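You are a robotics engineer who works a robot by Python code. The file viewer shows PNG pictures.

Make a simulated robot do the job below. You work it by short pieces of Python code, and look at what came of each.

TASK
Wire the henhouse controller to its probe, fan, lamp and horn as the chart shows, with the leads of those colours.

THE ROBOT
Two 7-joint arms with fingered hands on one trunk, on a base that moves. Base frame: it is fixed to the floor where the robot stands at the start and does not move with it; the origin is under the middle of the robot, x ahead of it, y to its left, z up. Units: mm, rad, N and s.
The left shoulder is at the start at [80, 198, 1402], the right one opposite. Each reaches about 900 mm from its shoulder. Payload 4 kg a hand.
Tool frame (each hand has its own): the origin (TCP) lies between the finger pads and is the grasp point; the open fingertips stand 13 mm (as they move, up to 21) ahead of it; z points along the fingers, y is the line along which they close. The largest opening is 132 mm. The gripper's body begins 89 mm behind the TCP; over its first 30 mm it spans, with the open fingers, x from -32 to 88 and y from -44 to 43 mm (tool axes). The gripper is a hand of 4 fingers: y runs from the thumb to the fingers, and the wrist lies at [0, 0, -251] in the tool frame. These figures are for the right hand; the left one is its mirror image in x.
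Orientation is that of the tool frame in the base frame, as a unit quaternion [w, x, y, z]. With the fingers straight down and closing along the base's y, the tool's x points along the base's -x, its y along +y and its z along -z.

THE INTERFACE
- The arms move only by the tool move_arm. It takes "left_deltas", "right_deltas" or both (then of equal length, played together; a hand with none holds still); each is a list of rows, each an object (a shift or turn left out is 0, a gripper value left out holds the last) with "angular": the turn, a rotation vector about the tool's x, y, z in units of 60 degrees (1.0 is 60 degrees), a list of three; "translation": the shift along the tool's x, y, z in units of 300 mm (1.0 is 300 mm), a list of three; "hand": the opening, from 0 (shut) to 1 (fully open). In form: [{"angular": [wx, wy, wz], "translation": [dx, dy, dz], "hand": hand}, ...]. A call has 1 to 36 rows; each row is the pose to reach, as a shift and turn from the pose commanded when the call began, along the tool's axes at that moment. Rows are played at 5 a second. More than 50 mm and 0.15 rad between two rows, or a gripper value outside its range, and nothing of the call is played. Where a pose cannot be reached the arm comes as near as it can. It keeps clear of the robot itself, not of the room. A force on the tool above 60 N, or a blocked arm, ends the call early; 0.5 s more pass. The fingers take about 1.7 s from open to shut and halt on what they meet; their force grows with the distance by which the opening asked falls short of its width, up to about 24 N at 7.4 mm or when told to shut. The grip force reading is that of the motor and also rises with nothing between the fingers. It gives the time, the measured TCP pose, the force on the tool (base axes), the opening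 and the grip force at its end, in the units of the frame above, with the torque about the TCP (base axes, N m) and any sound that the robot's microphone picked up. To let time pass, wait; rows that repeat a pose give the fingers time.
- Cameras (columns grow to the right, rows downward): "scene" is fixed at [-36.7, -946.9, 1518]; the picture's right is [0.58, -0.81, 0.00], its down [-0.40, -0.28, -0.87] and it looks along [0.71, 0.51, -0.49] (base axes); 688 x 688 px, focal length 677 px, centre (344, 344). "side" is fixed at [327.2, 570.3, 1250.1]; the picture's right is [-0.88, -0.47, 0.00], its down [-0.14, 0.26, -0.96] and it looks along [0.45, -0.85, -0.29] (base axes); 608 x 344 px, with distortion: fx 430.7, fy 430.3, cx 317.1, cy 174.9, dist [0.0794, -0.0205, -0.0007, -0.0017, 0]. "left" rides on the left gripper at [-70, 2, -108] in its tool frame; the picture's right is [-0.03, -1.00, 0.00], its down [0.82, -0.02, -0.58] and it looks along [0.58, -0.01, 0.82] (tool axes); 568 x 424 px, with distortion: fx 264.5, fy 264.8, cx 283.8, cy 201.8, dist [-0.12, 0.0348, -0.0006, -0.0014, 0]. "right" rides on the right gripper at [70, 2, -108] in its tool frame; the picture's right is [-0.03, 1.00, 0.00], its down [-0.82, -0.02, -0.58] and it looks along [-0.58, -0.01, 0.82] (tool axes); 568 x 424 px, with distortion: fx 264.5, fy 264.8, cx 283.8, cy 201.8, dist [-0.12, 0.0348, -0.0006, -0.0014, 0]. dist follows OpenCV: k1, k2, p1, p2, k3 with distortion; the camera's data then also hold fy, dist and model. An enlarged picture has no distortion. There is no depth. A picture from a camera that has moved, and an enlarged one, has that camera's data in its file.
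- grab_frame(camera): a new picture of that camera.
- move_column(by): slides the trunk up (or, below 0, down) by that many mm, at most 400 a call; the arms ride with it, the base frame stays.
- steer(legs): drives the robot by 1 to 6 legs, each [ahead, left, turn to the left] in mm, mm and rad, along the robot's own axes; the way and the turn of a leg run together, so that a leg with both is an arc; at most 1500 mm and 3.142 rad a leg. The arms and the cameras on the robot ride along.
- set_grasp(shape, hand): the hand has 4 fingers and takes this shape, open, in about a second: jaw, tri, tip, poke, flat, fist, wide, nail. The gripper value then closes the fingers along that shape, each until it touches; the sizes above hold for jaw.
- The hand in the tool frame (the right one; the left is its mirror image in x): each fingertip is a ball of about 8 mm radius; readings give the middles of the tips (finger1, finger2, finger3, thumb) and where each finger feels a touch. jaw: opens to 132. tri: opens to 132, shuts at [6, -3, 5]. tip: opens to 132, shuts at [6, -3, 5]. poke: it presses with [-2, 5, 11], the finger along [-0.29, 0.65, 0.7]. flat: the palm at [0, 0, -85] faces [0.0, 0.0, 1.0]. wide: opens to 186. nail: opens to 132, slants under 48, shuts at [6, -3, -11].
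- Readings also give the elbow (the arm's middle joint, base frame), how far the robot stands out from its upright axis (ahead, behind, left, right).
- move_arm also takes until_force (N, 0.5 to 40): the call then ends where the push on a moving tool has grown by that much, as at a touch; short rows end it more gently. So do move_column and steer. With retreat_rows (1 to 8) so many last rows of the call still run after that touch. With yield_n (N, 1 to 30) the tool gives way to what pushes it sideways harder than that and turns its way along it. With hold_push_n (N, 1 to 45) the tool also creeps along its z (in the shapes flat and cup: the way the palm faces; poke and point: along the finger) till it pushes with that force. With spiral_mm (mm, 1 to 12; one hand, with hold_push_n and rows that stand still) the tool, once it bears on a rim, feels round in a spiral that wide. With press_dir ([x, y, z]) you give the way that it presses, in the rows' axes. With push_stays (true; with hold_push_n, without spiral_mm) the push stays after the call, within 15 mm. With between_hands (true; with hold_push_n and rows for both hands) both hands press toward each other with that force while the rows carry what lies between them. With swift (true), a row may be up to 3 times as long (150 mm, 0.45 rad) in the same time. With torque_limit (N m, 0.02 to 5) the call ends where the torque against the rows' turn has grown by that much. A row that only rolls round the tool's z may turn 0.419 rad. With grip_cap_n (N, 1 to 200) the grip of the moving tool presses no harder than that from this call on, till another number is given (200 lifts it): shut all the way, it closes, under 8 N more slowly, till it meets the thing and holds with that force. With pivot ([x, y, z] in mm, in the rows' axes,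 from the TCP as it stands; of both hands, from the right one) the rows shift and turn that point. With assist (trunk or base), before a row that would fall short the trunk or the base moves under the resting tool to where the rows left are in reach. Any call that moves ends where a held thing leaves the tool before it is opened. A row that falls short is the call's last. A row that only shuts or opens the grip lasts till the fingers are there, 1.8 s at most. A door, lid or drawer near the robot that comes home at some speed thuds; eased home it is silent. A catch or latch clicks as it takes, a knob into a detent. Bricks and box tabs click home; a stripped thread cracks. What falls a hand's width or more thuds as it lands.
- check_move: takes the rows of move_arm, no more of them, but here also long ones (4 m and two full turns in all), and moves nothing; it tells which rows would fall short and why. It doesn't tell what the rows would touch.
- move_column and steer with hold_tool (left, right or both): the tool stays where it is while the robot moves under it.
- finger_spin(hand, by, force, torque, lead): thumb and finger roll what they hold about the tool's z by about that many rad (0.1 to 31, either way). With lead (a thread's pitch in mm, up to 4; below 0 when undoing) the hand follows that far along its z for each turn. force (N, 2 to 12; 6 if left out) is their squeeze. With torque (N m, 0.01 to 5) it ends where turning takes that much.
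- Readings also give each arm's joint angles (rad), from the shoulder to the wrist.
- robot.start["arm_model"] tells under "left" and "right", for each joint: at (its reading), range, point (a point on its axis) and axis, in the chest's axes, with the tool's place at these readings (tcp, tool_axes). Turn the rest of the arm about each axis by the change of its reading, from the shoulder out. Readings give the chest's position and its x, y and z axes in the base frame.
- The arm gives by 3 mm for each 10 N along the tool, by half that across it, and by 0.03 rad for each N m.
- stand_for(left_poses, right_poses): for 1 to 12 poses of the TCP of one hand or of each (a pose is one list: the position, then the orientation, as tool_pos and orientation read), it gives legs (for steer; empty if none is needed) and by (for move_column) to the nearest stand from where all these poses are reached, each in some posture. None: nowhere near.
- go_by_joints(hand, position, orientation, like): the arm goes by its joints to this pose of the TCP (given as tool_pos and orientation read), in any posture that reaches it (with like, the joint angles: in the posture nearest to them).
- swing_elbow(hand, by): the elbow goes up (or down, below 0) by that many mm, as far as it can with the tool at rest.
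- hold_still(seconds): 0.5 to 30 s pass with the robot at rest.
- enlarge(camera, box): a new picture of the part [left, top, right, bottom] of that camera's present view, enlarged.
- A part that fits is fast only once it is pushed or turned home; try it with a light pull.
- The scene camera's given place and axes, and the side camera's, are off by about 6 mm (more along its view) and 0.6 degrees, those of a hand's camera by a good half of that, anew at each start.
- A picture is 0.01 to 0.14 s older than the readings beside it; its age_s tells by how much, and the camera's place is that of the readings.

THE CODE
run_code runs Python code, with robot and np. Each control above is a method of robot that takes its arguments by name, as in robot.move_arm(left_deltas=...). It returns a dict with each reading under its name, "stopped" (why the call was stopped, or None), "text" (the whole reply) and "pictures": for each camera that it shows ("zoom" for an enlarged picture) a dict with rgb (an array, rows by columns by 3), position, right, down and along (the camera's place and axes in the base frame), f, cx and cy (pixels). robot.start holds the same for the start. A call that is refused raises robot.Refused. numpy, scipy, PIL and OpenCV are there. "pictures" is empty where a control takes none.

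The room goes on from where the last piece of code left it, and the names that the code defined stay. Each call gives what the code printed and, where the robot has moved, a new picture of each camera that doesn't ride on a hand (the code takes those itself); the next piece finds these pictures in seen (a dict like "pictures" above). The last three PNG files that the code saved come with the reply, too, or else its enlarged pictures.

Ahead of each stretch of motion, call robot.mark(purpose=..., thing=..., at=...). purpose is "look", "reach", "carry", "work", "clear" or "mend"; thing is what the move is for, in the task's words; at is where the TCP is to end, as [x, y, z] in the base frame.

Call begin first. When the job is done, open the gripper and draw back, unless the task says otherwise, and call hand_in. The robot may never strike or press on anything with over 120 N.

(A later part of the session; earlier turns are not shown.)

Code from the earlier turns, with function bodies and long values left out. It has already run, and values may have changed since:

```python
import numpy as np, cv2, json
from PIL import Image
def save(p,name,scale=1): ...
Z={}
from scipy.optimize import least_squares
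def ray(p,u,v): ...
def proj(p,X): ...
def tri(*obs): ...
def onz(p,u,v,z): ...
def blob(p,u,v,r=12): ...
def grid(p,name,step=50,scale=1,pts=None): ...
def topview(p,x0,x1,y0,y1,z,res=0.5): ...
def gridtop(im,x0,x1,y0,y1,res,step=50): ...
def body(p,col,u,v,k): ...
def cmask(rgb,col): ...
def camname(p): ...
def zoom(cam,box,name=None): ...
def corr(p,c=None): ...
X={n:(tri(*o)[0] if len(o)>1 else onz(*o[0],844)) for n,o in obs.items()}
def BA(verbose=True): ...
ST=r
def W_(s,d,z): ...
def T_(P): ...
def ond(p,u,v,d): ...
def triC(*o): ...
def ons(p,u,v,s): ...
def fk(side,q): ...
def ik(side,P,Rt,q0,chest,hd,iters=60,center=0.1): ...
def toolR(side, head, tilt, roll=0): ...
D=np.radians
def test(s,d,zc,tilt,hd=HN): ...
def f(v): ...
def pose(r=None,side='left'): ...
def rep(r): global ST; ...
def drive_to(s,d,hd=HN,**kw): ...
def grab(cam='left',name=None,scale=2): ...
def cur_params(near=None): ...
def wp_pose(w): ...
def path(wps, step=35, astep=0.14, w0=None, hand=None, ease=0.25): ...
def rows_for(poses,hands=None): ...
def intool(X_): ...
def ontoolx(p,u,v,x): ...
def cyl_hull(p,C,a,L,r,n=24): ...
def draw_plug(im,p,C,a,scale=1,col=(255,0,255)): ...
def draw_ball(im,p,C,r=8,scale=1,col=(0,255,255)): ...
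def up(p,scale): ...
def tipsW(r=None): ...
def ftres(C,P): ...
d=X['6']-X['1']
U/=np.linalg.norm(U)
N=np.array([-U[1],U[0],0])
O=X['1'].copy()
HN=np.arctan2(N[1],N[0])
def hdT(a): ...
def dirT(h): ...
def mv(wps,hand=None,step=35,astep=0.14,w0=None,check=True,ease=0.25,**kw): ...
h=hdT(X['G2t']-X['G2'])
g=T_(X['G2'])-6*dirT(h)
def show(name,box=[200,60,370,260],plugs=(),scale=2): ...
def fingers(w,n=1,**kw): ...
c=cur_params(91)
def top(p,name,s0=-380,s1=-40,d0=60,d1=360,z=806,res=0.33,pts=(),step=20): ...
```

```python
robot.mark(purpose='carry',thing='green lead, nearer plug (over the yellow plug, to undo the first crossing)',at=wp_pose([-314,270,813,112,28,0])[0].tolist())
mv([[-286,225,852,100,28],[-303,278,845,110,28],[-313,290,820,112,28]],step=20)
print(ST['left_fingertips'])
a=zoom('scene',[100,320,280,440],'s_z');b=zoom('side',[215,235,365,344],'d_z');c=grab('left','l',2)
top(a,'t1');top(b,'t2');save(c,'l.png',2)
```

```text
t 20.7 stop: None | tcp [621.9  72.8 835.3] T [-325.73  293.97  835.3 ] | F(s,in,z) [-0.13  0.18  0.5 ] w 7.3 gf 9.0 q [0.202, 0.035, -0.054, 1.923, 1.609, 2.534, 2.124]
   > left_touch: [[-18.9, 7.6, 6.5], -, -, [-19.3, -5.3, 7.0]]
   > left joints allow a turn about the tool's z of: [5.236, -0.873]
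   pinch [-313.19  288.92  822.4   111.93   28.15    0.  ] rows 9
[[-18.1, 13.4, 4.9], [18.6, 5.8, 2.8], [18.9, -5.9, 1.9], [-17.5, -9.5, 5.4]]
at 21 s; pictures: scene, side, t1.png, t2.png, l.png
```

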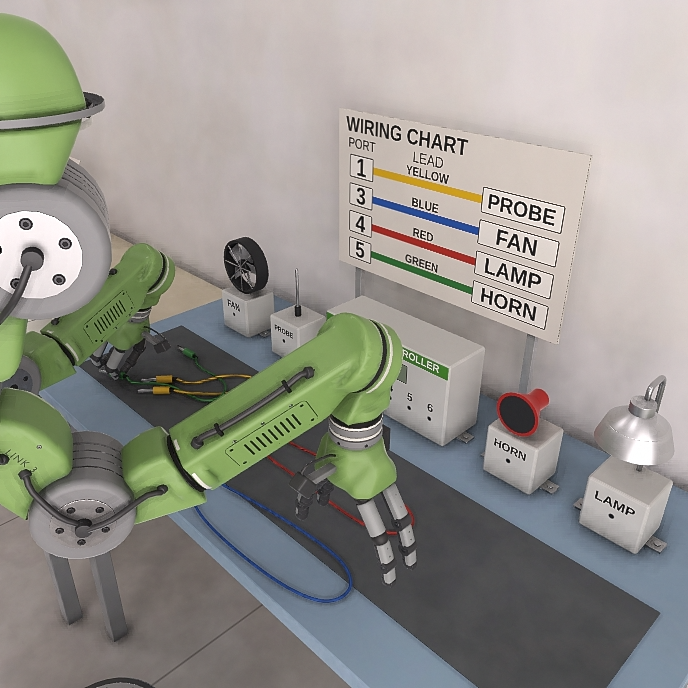

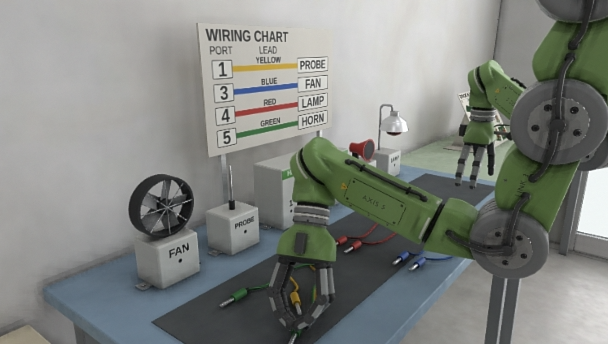

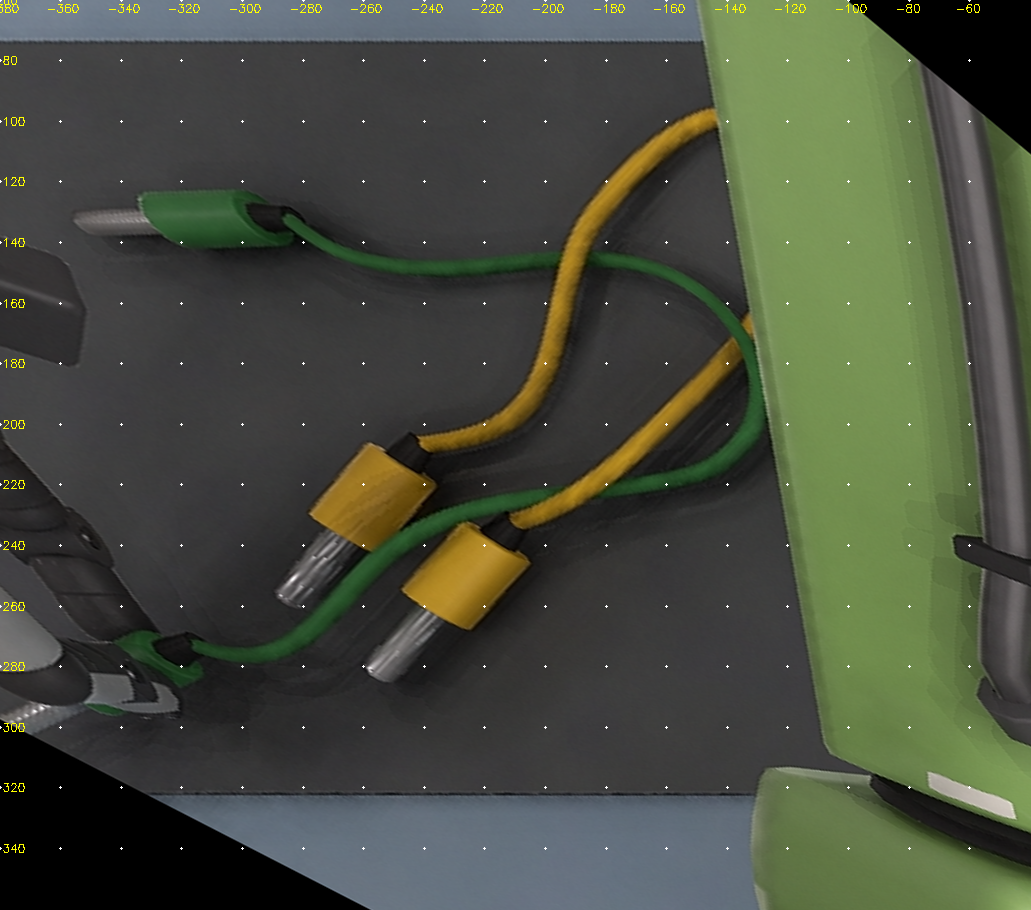

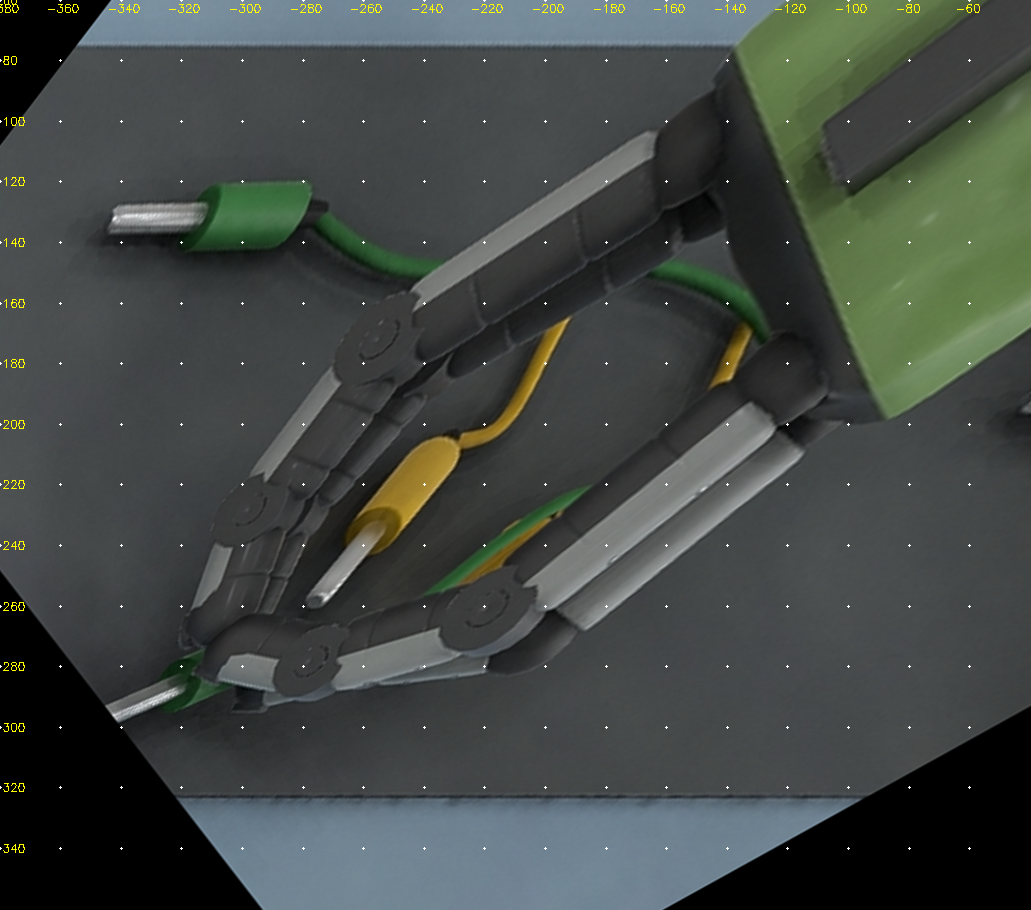

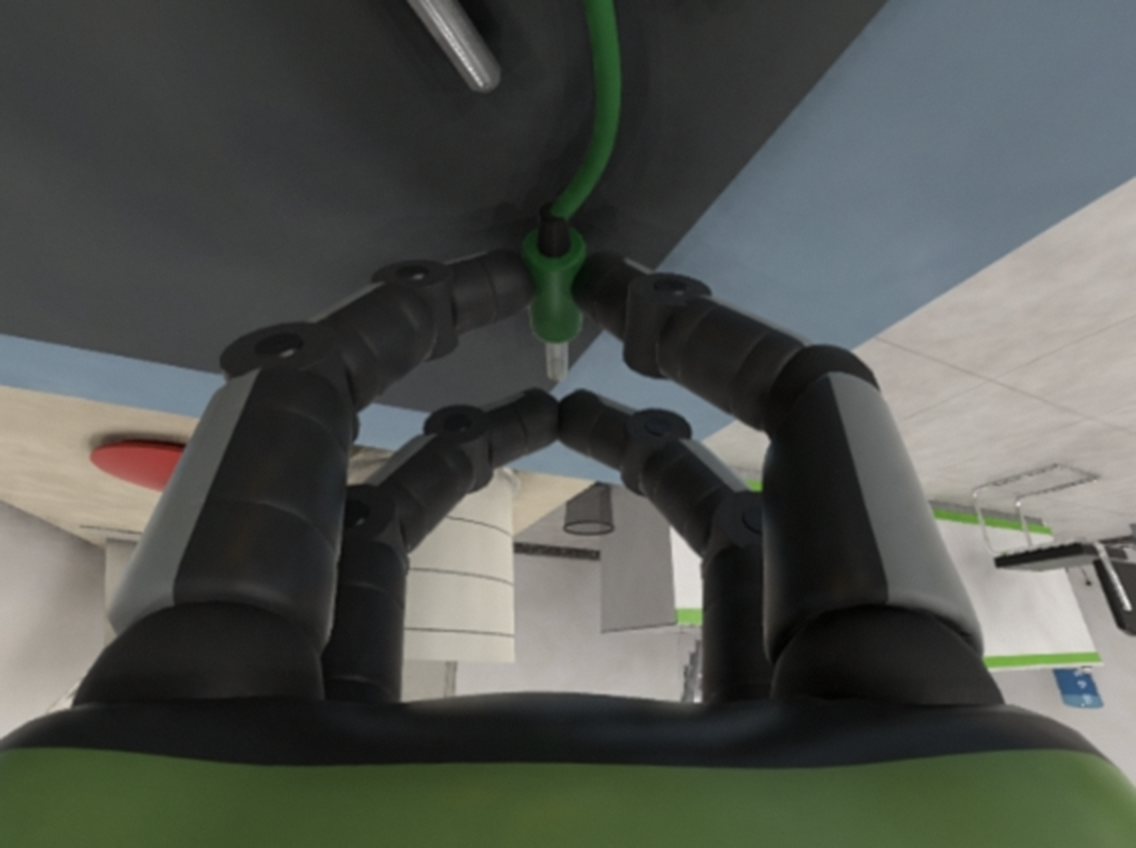

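```python
mv([[-322,272,818,112,28],[-326,258,814,112,28]],step=10)
print(ST['left_fingertips'])
a=zoom('scene',[100,320,280,440],'s_z');b=zoom('side',[215,235,365,344],'d_z');c=grab('left','l',2)
top(a,'t1');top(b,'t2');save(c,'l.png',2)
```

```text
t 22.2 stop: None | tcp [654.3  79.8 827.1] T [-338.1   263.22  827.1 ] | F(s,in,z) [-0.07 -2.55  2.2 ] w 7.8 gf 8.0 q [0.222, 0.136, -0.079, 1.803, 1.689, 2.44, 2.203]
   > left_touch: [[-19.5, 6.7, 7.1], -, -, [-19.2, -6.2, 6.8]]
   > left joints allow a turn about the tool's z of: [5.236, -0.698]
   pinch [-325.58  258.14  814.2   112.02   28.16    0.  ] rows 5
[[-18.1, 12.2, 5.6], [18.6, 5.8, 2.8], [17.7, -7.3, 3.0], [-18.3, -11.7, 5.0]]
at 22 s; pictures: scene, side, t1.png, t2.png, l.png
```

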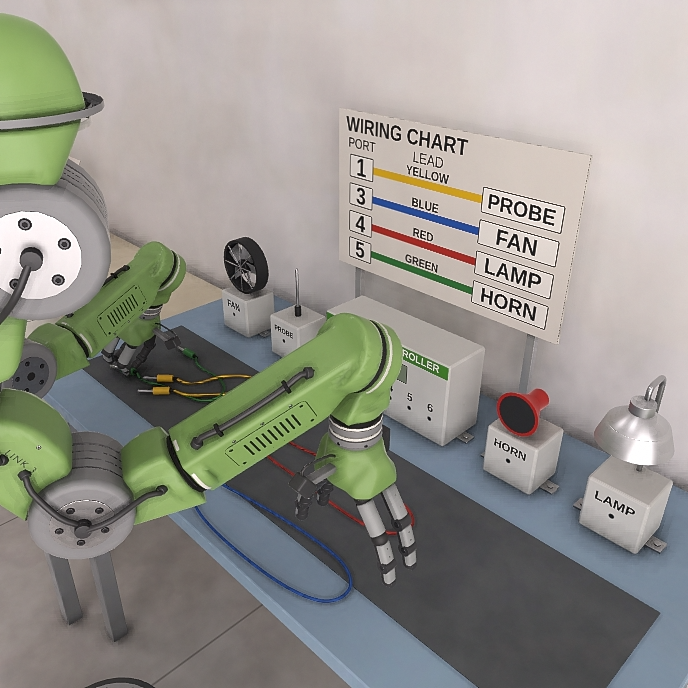

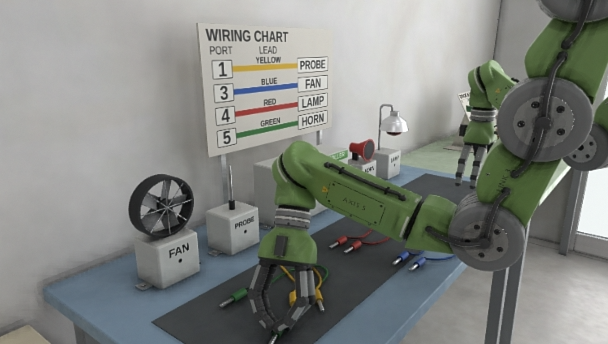

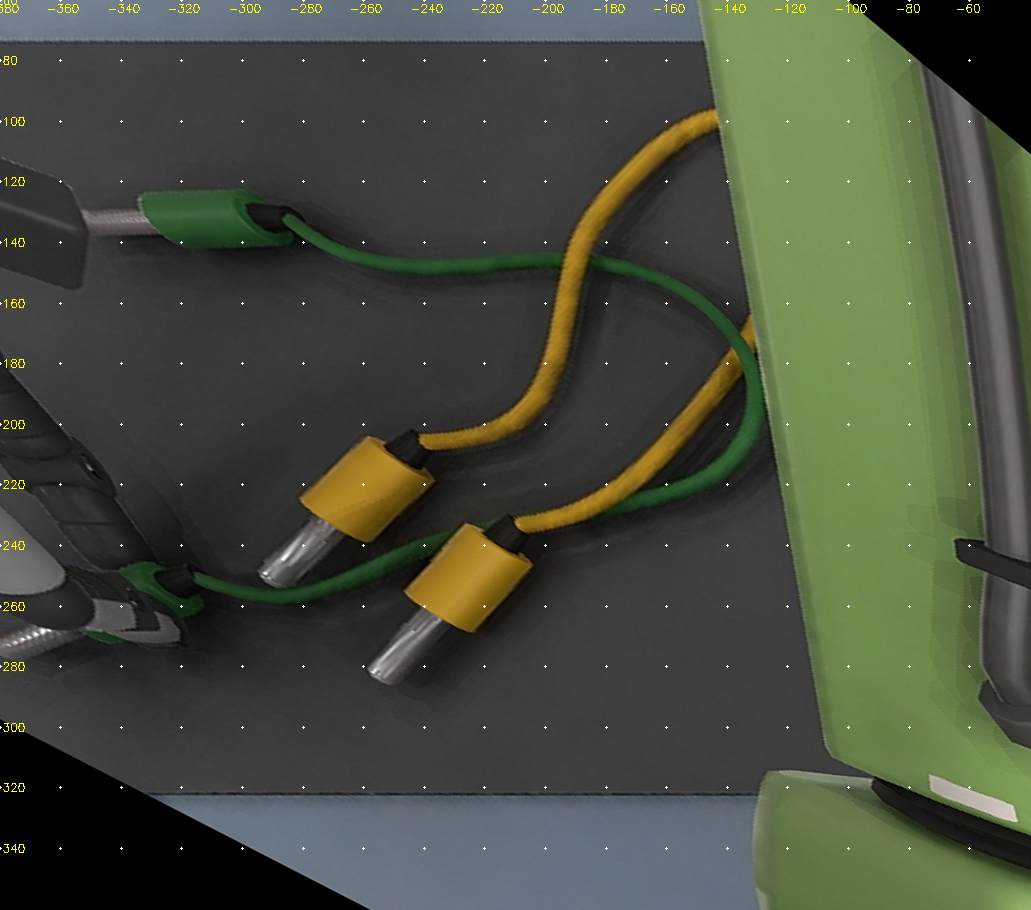

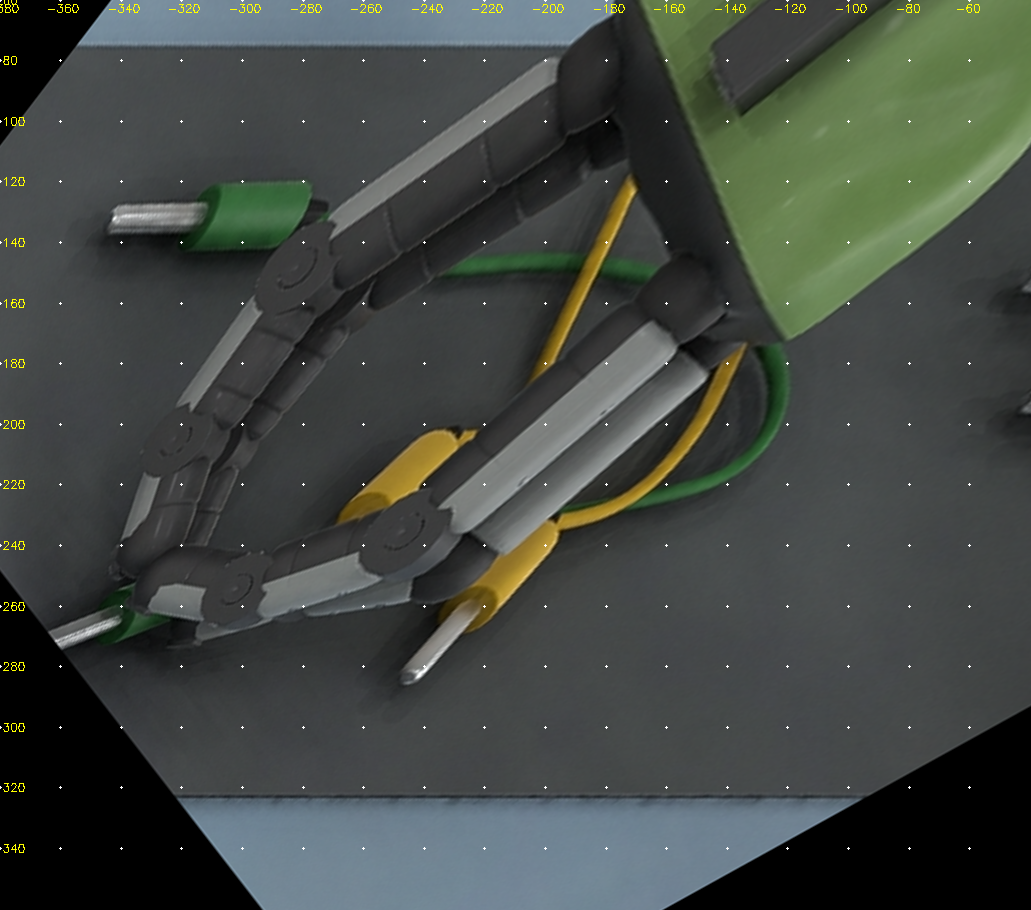

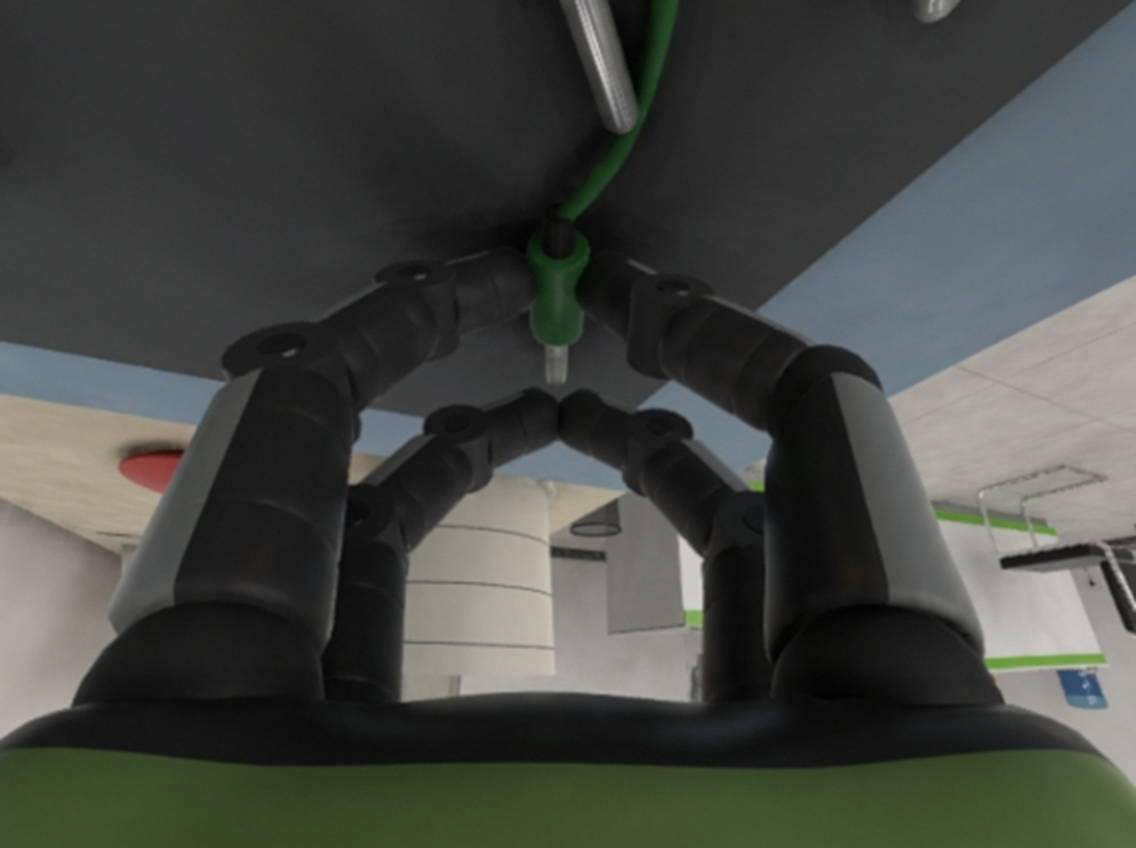

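```python
def myik(w,q0=None,ch=None,hd=None):
    P,Rm=wp_pose(list(w)+[0]*(6-len(w)))
    q,ep,er,mg=ik('left',P,Rm,ST['left_joint angles'] if q0 is None else q0,np.array(ST['chest position']) if ch is None else ch,ST['robot x, y, heading'][2] if hd is None else hd,60,0.05)
    return q,ep,er,mg
for w in [[-246,219,812,130,42],[-246,219,812,130,48],[-214,246,812,140,42],[-214,246,812,140,48],[-157,60,847,0,45,0],[-157,60,847,0,45,15],[-157,24,847,0,66,0],[-157,24,847,0,66,15],[-157,24,847,0,66,25],[0,24,847,0,66,0]]:
    q,ep,er,mg=myik(w,q0=[0.1,0.2,0,1.6,2.2,1.5,1.2+D(w[3])*0.6]);print(w,q,round(ep,1),round(er,3),round(mg,2))
def chk(wps,**kw):
    rows,ws=path(wps,**kw)
    if len(rows)>36: rows=[rows[i] for i in np.linspace(0,len(rows)-1,36).round().astype(int)]
    print(len(rows),robot.check_move(left_deltas=rows)['text'].split('\n')[0])
chk([[-320,255,850,115,32],[-246,219,845,130,45],[-246,219,812,130,45],[-235,205,860,120,45],[-200,130,870,50,45,5],[-157,75,847,0,45,15],[-157,36,847,0,45,15],[-157,24,847,0,66,15]])
chk([[-320,255,850,115,32],[-214,246,845,140,45],[-214,246,812,140,45],[-200,235,860,130,45],[-100,150,870,50,45,0],[0,75,847,0,45,0],[0,36,847,0,45,0],[0,24,847,0,66,0]])
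```

```text
[-246, 219, 812, 130, 42] [-0.06  0.22  0.4   0.96  1.31  2.81  2.49] 0.0 0.0 0.05
[-246, 219, 812, 130, 48] [-0.09  0.3   0.37  0.81  1.24  2.83  2.53] 0.0 0.0 0.04
[-214, 246, 812, 140, 42] [-0.09  0.06  0.8   0.61  1.39  2.86  2.7 ] 0.1 0.0 0.0
[-214, 246, 812, 140, 48] [ 0.22  1.08 -0.18  0.73 -2.86  2.86 -3.  ] 410.9 1.95 0.0
[-157, 60, 847, 0, 45, 0] [ 0.02 -0.03  0.15  1.7   2.82  1.22  1.21] 0.0 0.0 0.04
[-157, 60, 847, 0, 45, 15] [-0.12 -0.03  0.17  1.66  2.49  1.22  1.29] 0.0 0.0 0.37
[-157, 24, 847, 0, 66, 0] [ 0.02 -0.08  0.12  1.57  2.86  0.53  1.39] 21.0 0.191 0.0
[-157, 24, 847, 0, 66, 15] [-0.08 -0.09  0.14  1.53  2.61  0.53  1.58] 0.0 0.0 0.25
[-157, 24, 847, 0, 66, 25] [-0.13 -0.08  0.14  1.5   2.33  0.55  1.69] 0.0 0.0 0.54
[0, 24, 847, 0, 66, 0] [-0.43  0.02  0.11  1.45  2.24  0.69  2.2 ] 0.0 0.0 0.57
27 every row is in reach
29 every row is in reach
at 22 s; pictures: scene, side
```

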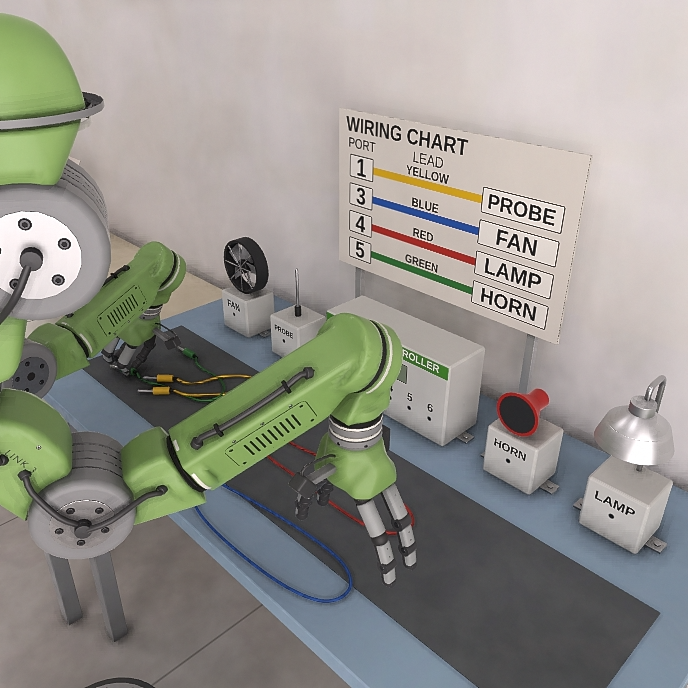

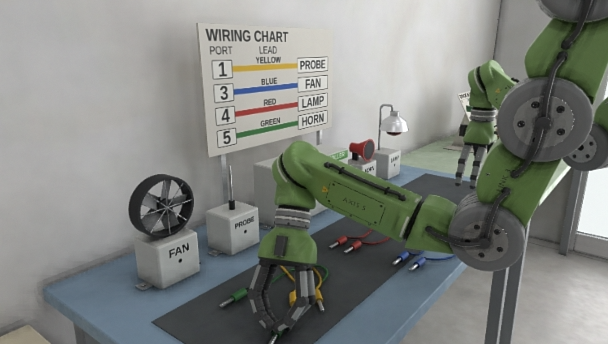

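```python
robot.mark(purpose='clear',thing='green lead, nearer plug',at=W_(-325,255,850).tolist())
fingers(25)
robot.mark(purpose='reach',thing='yellow lead, left plug',at=wp_pose([-246,219,812,130,45,0])[0].tolist())
mv([[-316,253,845,114,31],[-275,235,855,122,38],[-243,217,838,130,45]],step=30,astep=0.1)
a=zoom('scene',[100,320,280,440],'s_z');top(a,'t1')
show('o',box=[150,0,420,220]);grab('left','l',2);print(ST['left_elbow'],T_(ST['left_elbow']))
```

```text
t 23.6 stop: None | tcp [654.6  80.  825.7] T [-338.34  262.96  825.7 ] | F(s,in,z) [-0.73  0.69  0.1 ] w 25.8 gf 0.0 q [0.22, 0.134, -0.079, 1.805, 1.691, 2.436, 2.206]
   > left joints allow a turn about the tool's z of: [5.236, -0.698]
   tips [[-18.6, 20.8, 4.9], [18.1, 19.6, 4.6], [17.7, -20.3, 5.4], [-18.2, -20.2, 5.4]]
t 25.6 stop: None | tcp [680.5 -13.5 853.6] T [-250.56  221.64  853.6 ] | F(s,in,z) [0.18 0.13 0.1 ] w 25.7 gf 0.2 q [-0.07, 0.124, 0.717, 0.705, 1.208, 2.883, 2.438]
   > left joints allow a turn about the tool's z of: [5.934, -0.524]
   pinch [-243.54  215.82  837.3   129.87   45.24    0.  ] rows 6
[469.9, -92.2, 1074.8] [-137.43  415.92 1074.8 ]
at 26 s; pictures: scene, side, t1.png, o.png, l.png
```

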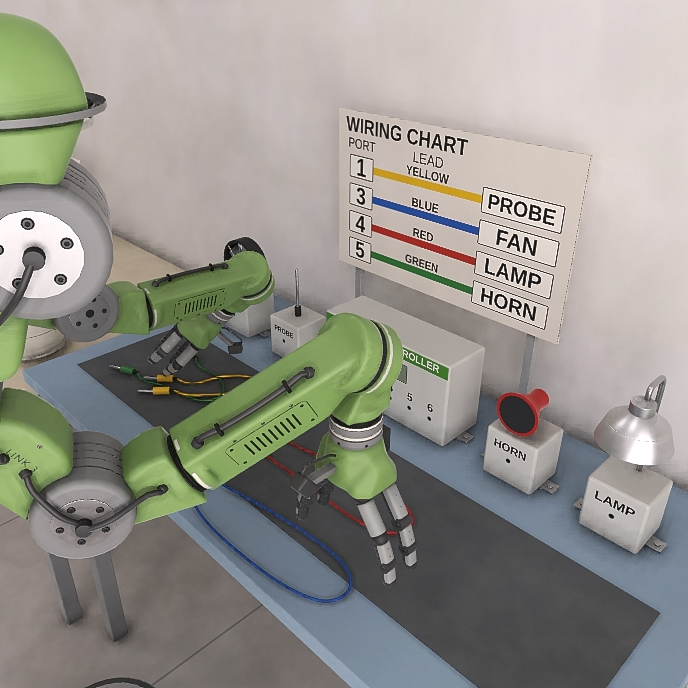

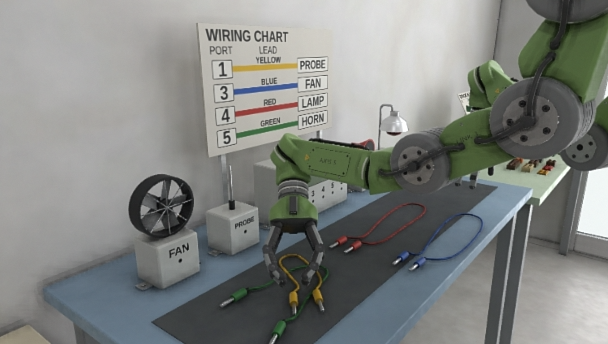

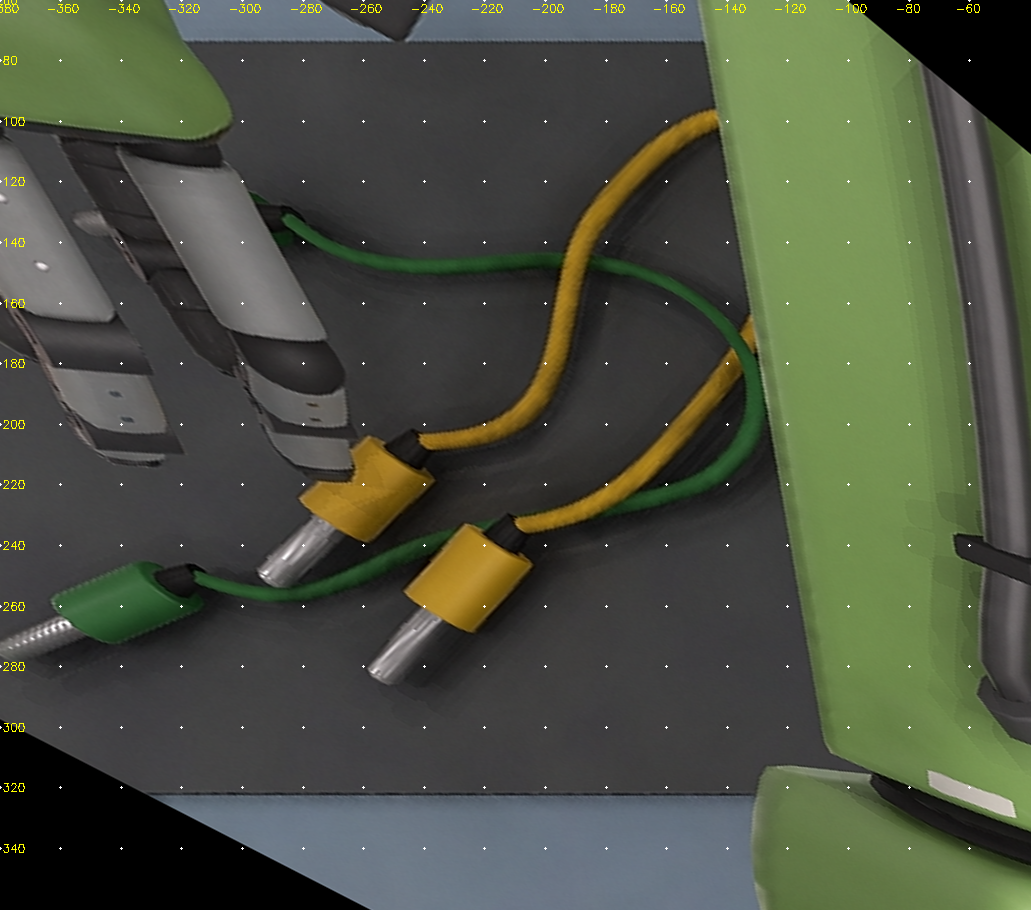

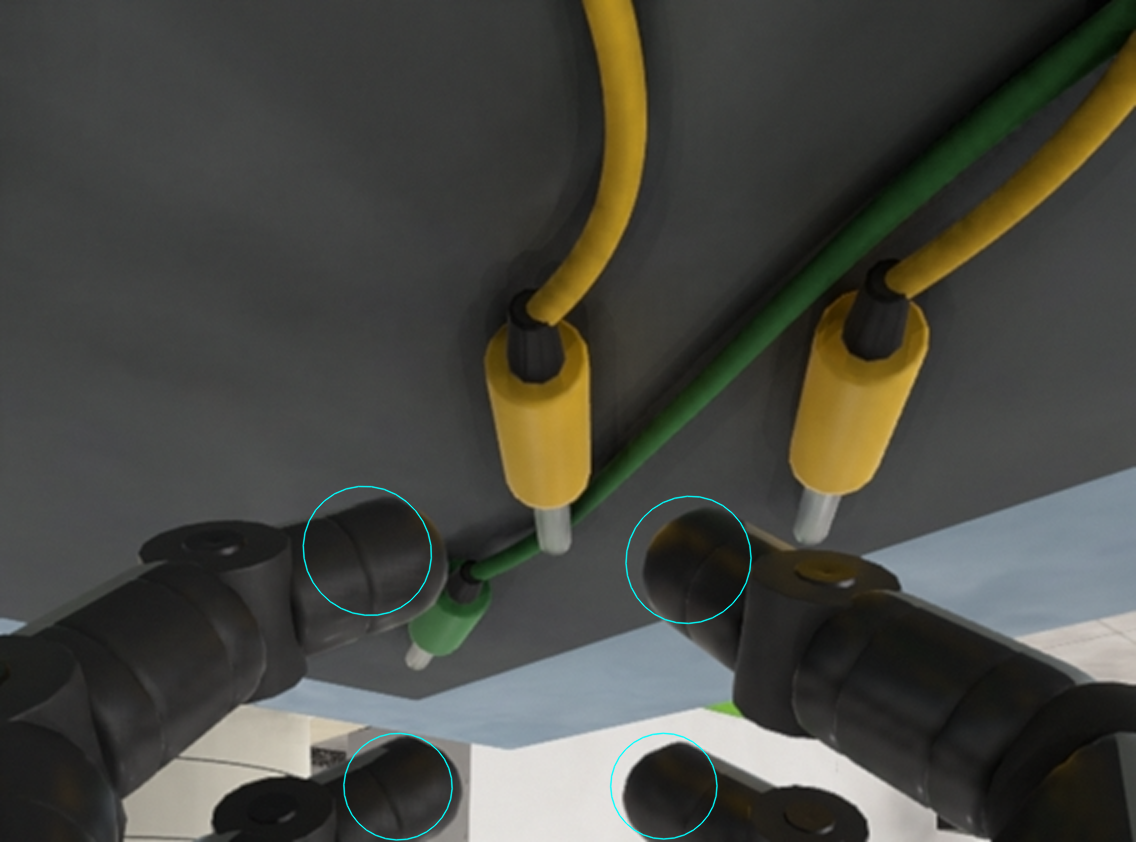

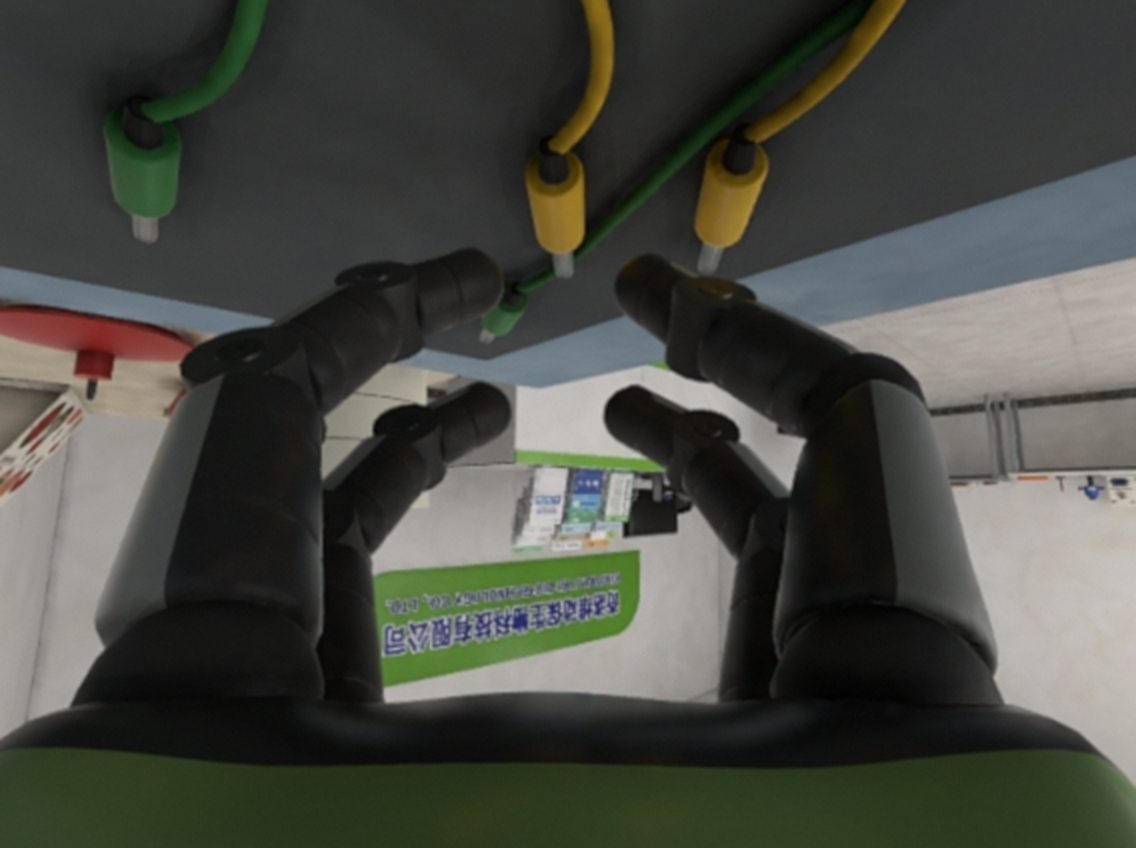

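```python
LB,RB,LP=30.,7.,28.
def plug_pts(C,a):
    a=a/np.linalg.norm(a);e1=np.cross(a,[0,0,1.]);e1/=np.linalg.norm(e1);e2=np.cross(a,e1)
    th=np.linspace(0,2*np.pi,32,endpoint=False);ring=np.outer(np.cos(th),e1)+np.outer(np.sin(th),e2)
    return np.concatenate([C+sg*a*l+ring*r for sg in(1,-1) for l,r in((LB/2,RB-1),(LB/2-1,RB))])
def hull_obs(p,col,u,v,k):
    m=cmask(p['rgb'],col).astype(np.uint8)
    m=cv2.morphologyEx(m,cv2.MORPH_CLOSE,np.ones((3,3),np.uint8))
    o=cv2.morphologyEx(m,cv2.MORPH_OPEN,cv2.getStructuringElement(cv2.MORPH_ELLIPSE,(k,k)))
    n,lab=cv2.connectedComponents(o);l=lab[int(v),int(u)];assert l>0
    # grow back within the mask, then drop the thin cable
    mm=cv2.dilate((lab==l).astype(np.uint8),cv2.getStructuringElement(cv2.MORPH_ELLIPSE,(k//2*2+1,k//2*2+1)))&m
    return np.argwhere(mm)[:,::-1].astype(float)
DIRS=np.stack([np.cos(np.linspace(0,2*np.pi,24,endpoint=False)),np.sin(np.linspace(0,2*np.pi,24,endpoint=False))],1)
def axis(h,pitch=0): return np.array([np.cos(HN+D(h))*np.cos(D(pitch)),np.sin(HN+D(h))*np.cos(D(pitch)),np.sin(D(pitch))])
def fit_plug(views,init,z=810.,zs=0.5,pitch=-1.,ps=1.,name='f',extra=None):
    # views: (picture, hull points or None, {'tip':uv,'rear':uv,'boot':uv}, weight)
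    def f(v):
        C=W_(v[0],v[1],v[2]);a=axis(v[3],v[4]);r=[(v[2]-z)/zs,(v[4]-pitch)/ps]
        for p,hp,pts,w in views:
            q=corr(p);sc=((C-q['position'])@q['along'])/q['f']
            if hp is not None: r+=list(((proj(q,plug_pts(C,a))@DIRS.T).max(0)-(hp@DIRS.T).max(0)-0.5)*sc*w/0.8)
            for k,uv in pts.items():
                off={'tip':LB/2+LP-3,'rear':-LB/2,'boot':-LB/2-9,'front':LB/2}[k]
                r+=list((proj(q,C+a*off)-uv)*sc*w/0.3)
        if extra: r+=list(extra(C,a))
        return r
    s=least_squares(f,[init[0],init[1],z,init[2],pitch],loss='cauchy',f_scale=1.5);v=s.x
    C=W_(*v[:3]);a=axis(v[3],v[4]);print('plug',v,'cost',round(s.cost,1))
    ims=[]
    for p,hp,pts,w in views:
        q=corr(p);uv=proj(q,np.array([C+a*43,C-a*25,C]));c=uv[:2].mean(0);R_=max(np.linalg.norm(uv[0]-uv[1])*0.7,20*q['f']/((C-q['position'])@q['along']));sc=280/R_
        q2=dict(q);q2['f']=q['f']*sc;q2['cx']=(q['cx']-c[0])*sc+280;q2['cy']=(q['cy']-c[1])*sc+280
        if 'fy' in q: q2['fy']=q['fy']*sc
        im=cv2.warpAffine(p['rgb'],np.array([[sc,0,280-c[0]*sc],[0,sc,280-c[1]*sc]]),(560,560),flags=cv2.INTER_CUBIC)
        draw_plug(im,q2,C,a);ims.append(im)
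    Image.fromarray(np.concatenate(ims,1)).save(name+'.png')
    return v
def draw_plug(im,p,C,a,scale=1,col=(255,0,255)):
    a=a/np.linalg.norm(a)
    hs=[cv2.convexHull(proj(p,plug_pts(C,a)).astype(np.float32))[:,0],cyl_hull(p,C+a*(LB/2+(LP-3)/2),a,LP-3,3),cyl_hull(p,C-a*(LB/2+4.5),a,9,3),cyl_hull(p,C-a*LB/2,a,0.01,RB-1)]
    for h in hs: cv2.polylines(im,[np.round(((h+.5)*scale-.5)*16).astype(np.int32)],True,col,1,cv2.LINE_AA,4)
    draw_ball(im,p,C+a*(LB/2+LP-3),3,scale,col)
b=zoom('side',[260,270,345,320],'d_z')
p=Z['o']
vY1=fit_plug([(p,hull_obs(p,'Y',272,220,25),{'tip':(277,268)},1)],(-252,224,130))
vY2=fit_plug([(p,hull_obs(p,'Y',425,215,25),{'tip':(405.5,263)},1)],(-220,252,140),name='f2')
print('old Y2',T_(X['Y2']),hdT(X['Y2t']-X['Y2']))
print([T_(onz(corr(p),u/2,v/2,805)) for u,v in [(600,490),(700,393),(800,300),(900,205)]])
```

```text
plug [-255.57  227.65  809.87  133.17   -1.51] cost 9.8
plug [-222.02  256.82  809.86  138.99   -1.3 ] cost 11.1
old Y2 [-219.73  252.81  810.27] 140.1644580332361
[array([-270.67,  253.84,  805.  ]), array([-238.2 ,  243.44,  805.  ]), array([-216.16,  236.88,  805.  ]), array([-199.68,  231.75,  805.  ])]
at 26 s; pictures: d_z.png, f.png, f2.png
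```

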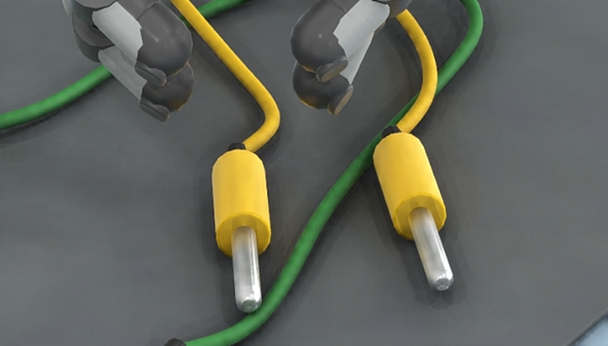

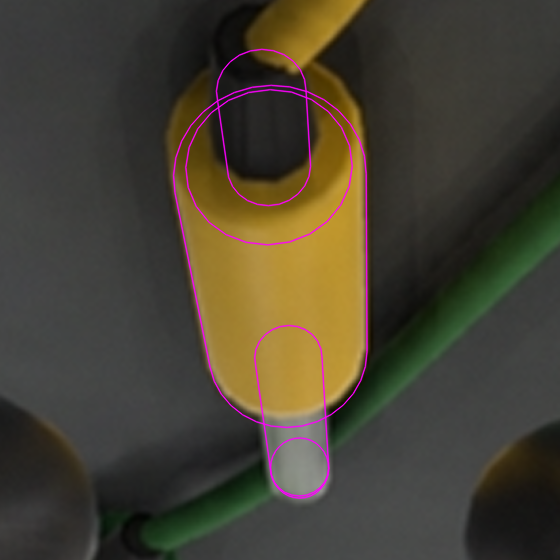

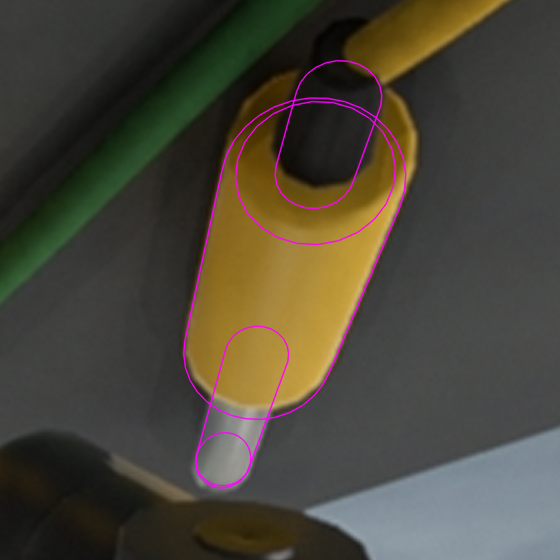

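```python
p=Z['o'];b=Z['d_z'];a=Z['s_z']
vY1=fit_plug([(p,None,{'rear':(268,177.5),'tip':(277,267.5)},1),(b,hull_obs(b,'Y',240,185,25),{'tip':(248,299)},0.6)],(-252,224,130))
vY2=fit_plug([(p,None,{'rear':(436,165),'tip':(405.5,262.5)},1),(b,hull_obs(b,'Y',405,175,25),{'tip':(440,278)},0.6)],(-220,252,140),name='f2')
```

```text
plug [-252.08  224.21  810.41  132.46   -1.03] cost 13.3
plug [-219.04  252.87  809.86  138.54   -3.17] cost 12.1
at 26 s; pictures: f.png, f2.png
```

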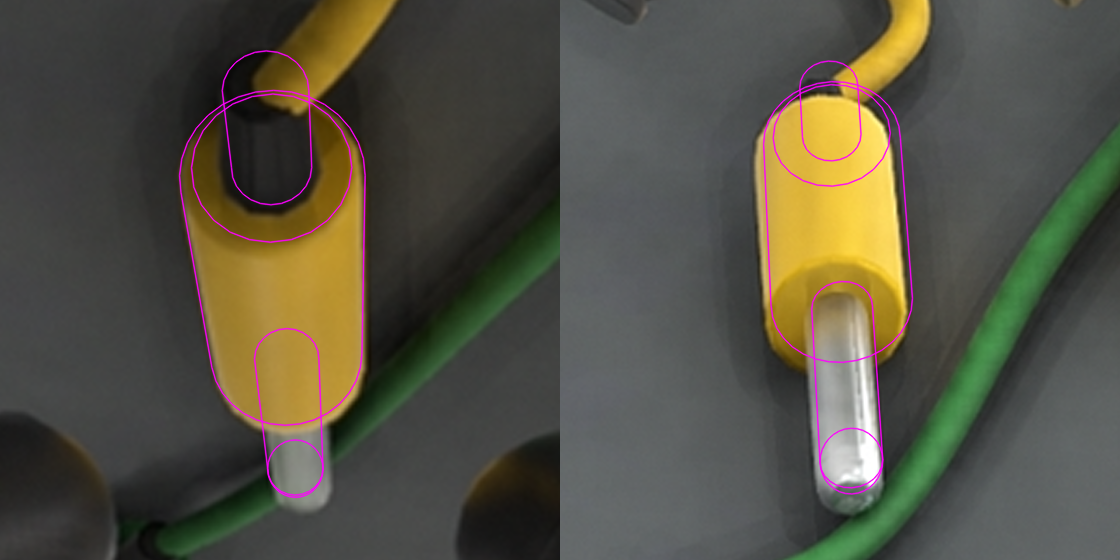

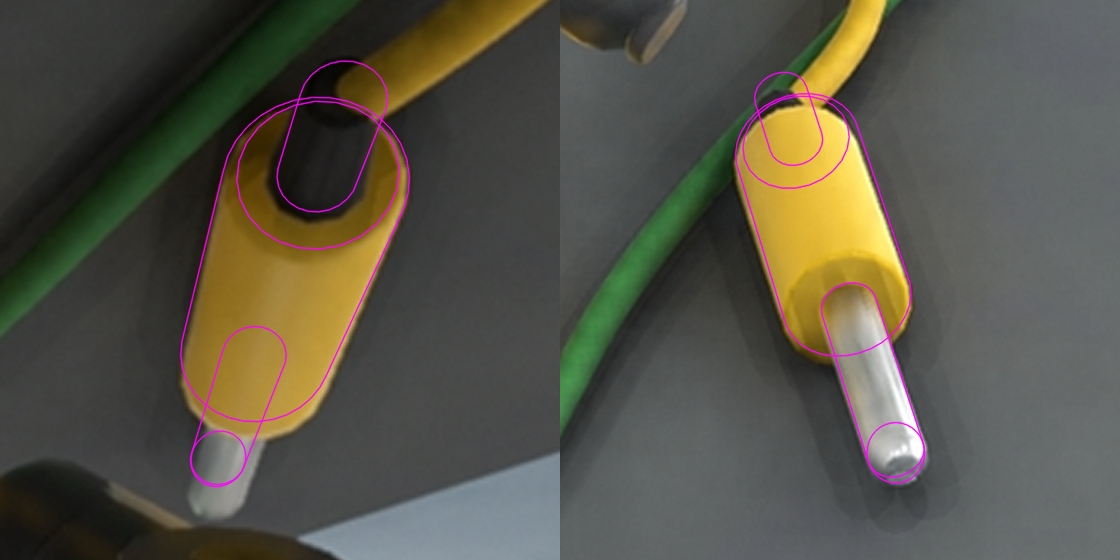

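```python
p=Z['l_a_z'];a=Z['s_leads'];b=Z['r_plugs']
vR1=fit_plug([(p,hull_obs(p,'R',273,57,21),{},1),(a,hull_obs(a,'R',585,368,13),{},0.5)],(-2,157,90),pitch=0,name='f')
vv=fit_plug([(a,hull_obs(a,'Y',160,269,13),{},1)],(-220,253,140),pitch=0,name='f2')
```

```text
plug [ -1.82 156.72 810.36  89.76   0.24] cost 4.3
plug [-219.85  253.22  810.09  141.88    0.13] cost 6.6
at 26 s; pictures: f.png, f2.png
```

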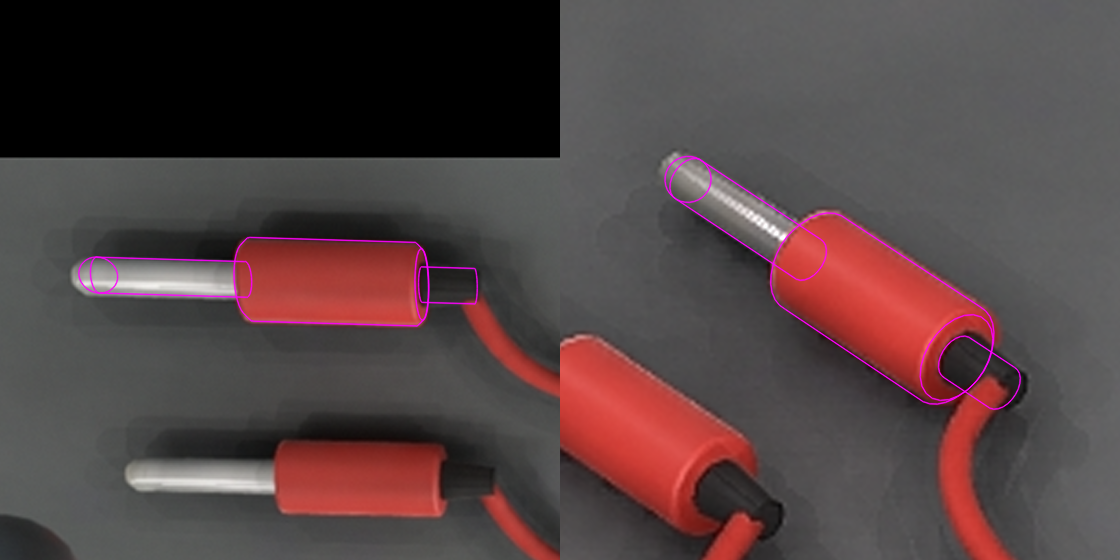

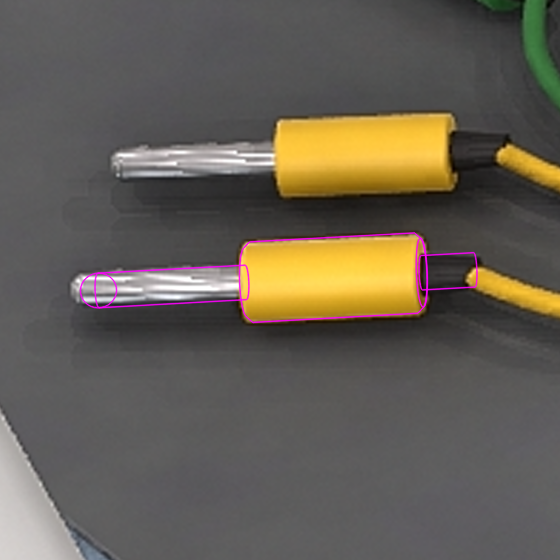

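```python
LP=30.
p=Z['o'];b=Z['d_z']
vY1=fit_plug([(p,None,{'rear':(268,177.5),'tip':(277,266.5)},1)],(-252,224,130),pitch=0,ps=0.2,zs=3)
vY2=fit_plug([(p,None,{'rear':(436,165),'tip':(405.5,261.5)},1)],(-220,252,140),pitch=0,ps=0.2,zs=3,name='f2')
v=fit_plug([(b,hull_obs(b,'Y',240,185,25),{'tip':(248,298)},1)],(-252,224,130),pitch=0,ps=0.2,zs=0.1,name='f3')
v=fit_plug([(b,hull_obs(b,'Y',405,175,25),{'tip':(439,277)},1)],(-220,252,140),pitch=0,ps=0.2,zs=0.1,name='f3')
print(p['position'],ST['left_tool_pos'],ST['left_orientation'])
P,Rm=pose();print(Rm.T@(p['position']-P),Rm.T@p['along'],Rm.T@p['right'])
```

```text
plug [-254.88  226.77  808.04  133.31   -0.02] cost 0.2
plug [-220.35  255.2   808.81  138.61   -0.01] cost 0.1
plug [-252.39  224.1   810.    132.3    -0.12] cost 18.0
plug [-220.18  253.56  810.    137.87   -0.08] cost 16.7
[ 743.7 -121.9  880.3] [680.5, -13.5, 853.6] [-0.334, 0.461, 0.8, 0.191]
[ -69.39    0.14 -107.9 ] [ 0.58 -0.02  0.82] [-0.03 -1.   -0.  ]
at 26 s; pictures: f.png, f2.png, f3.png
```

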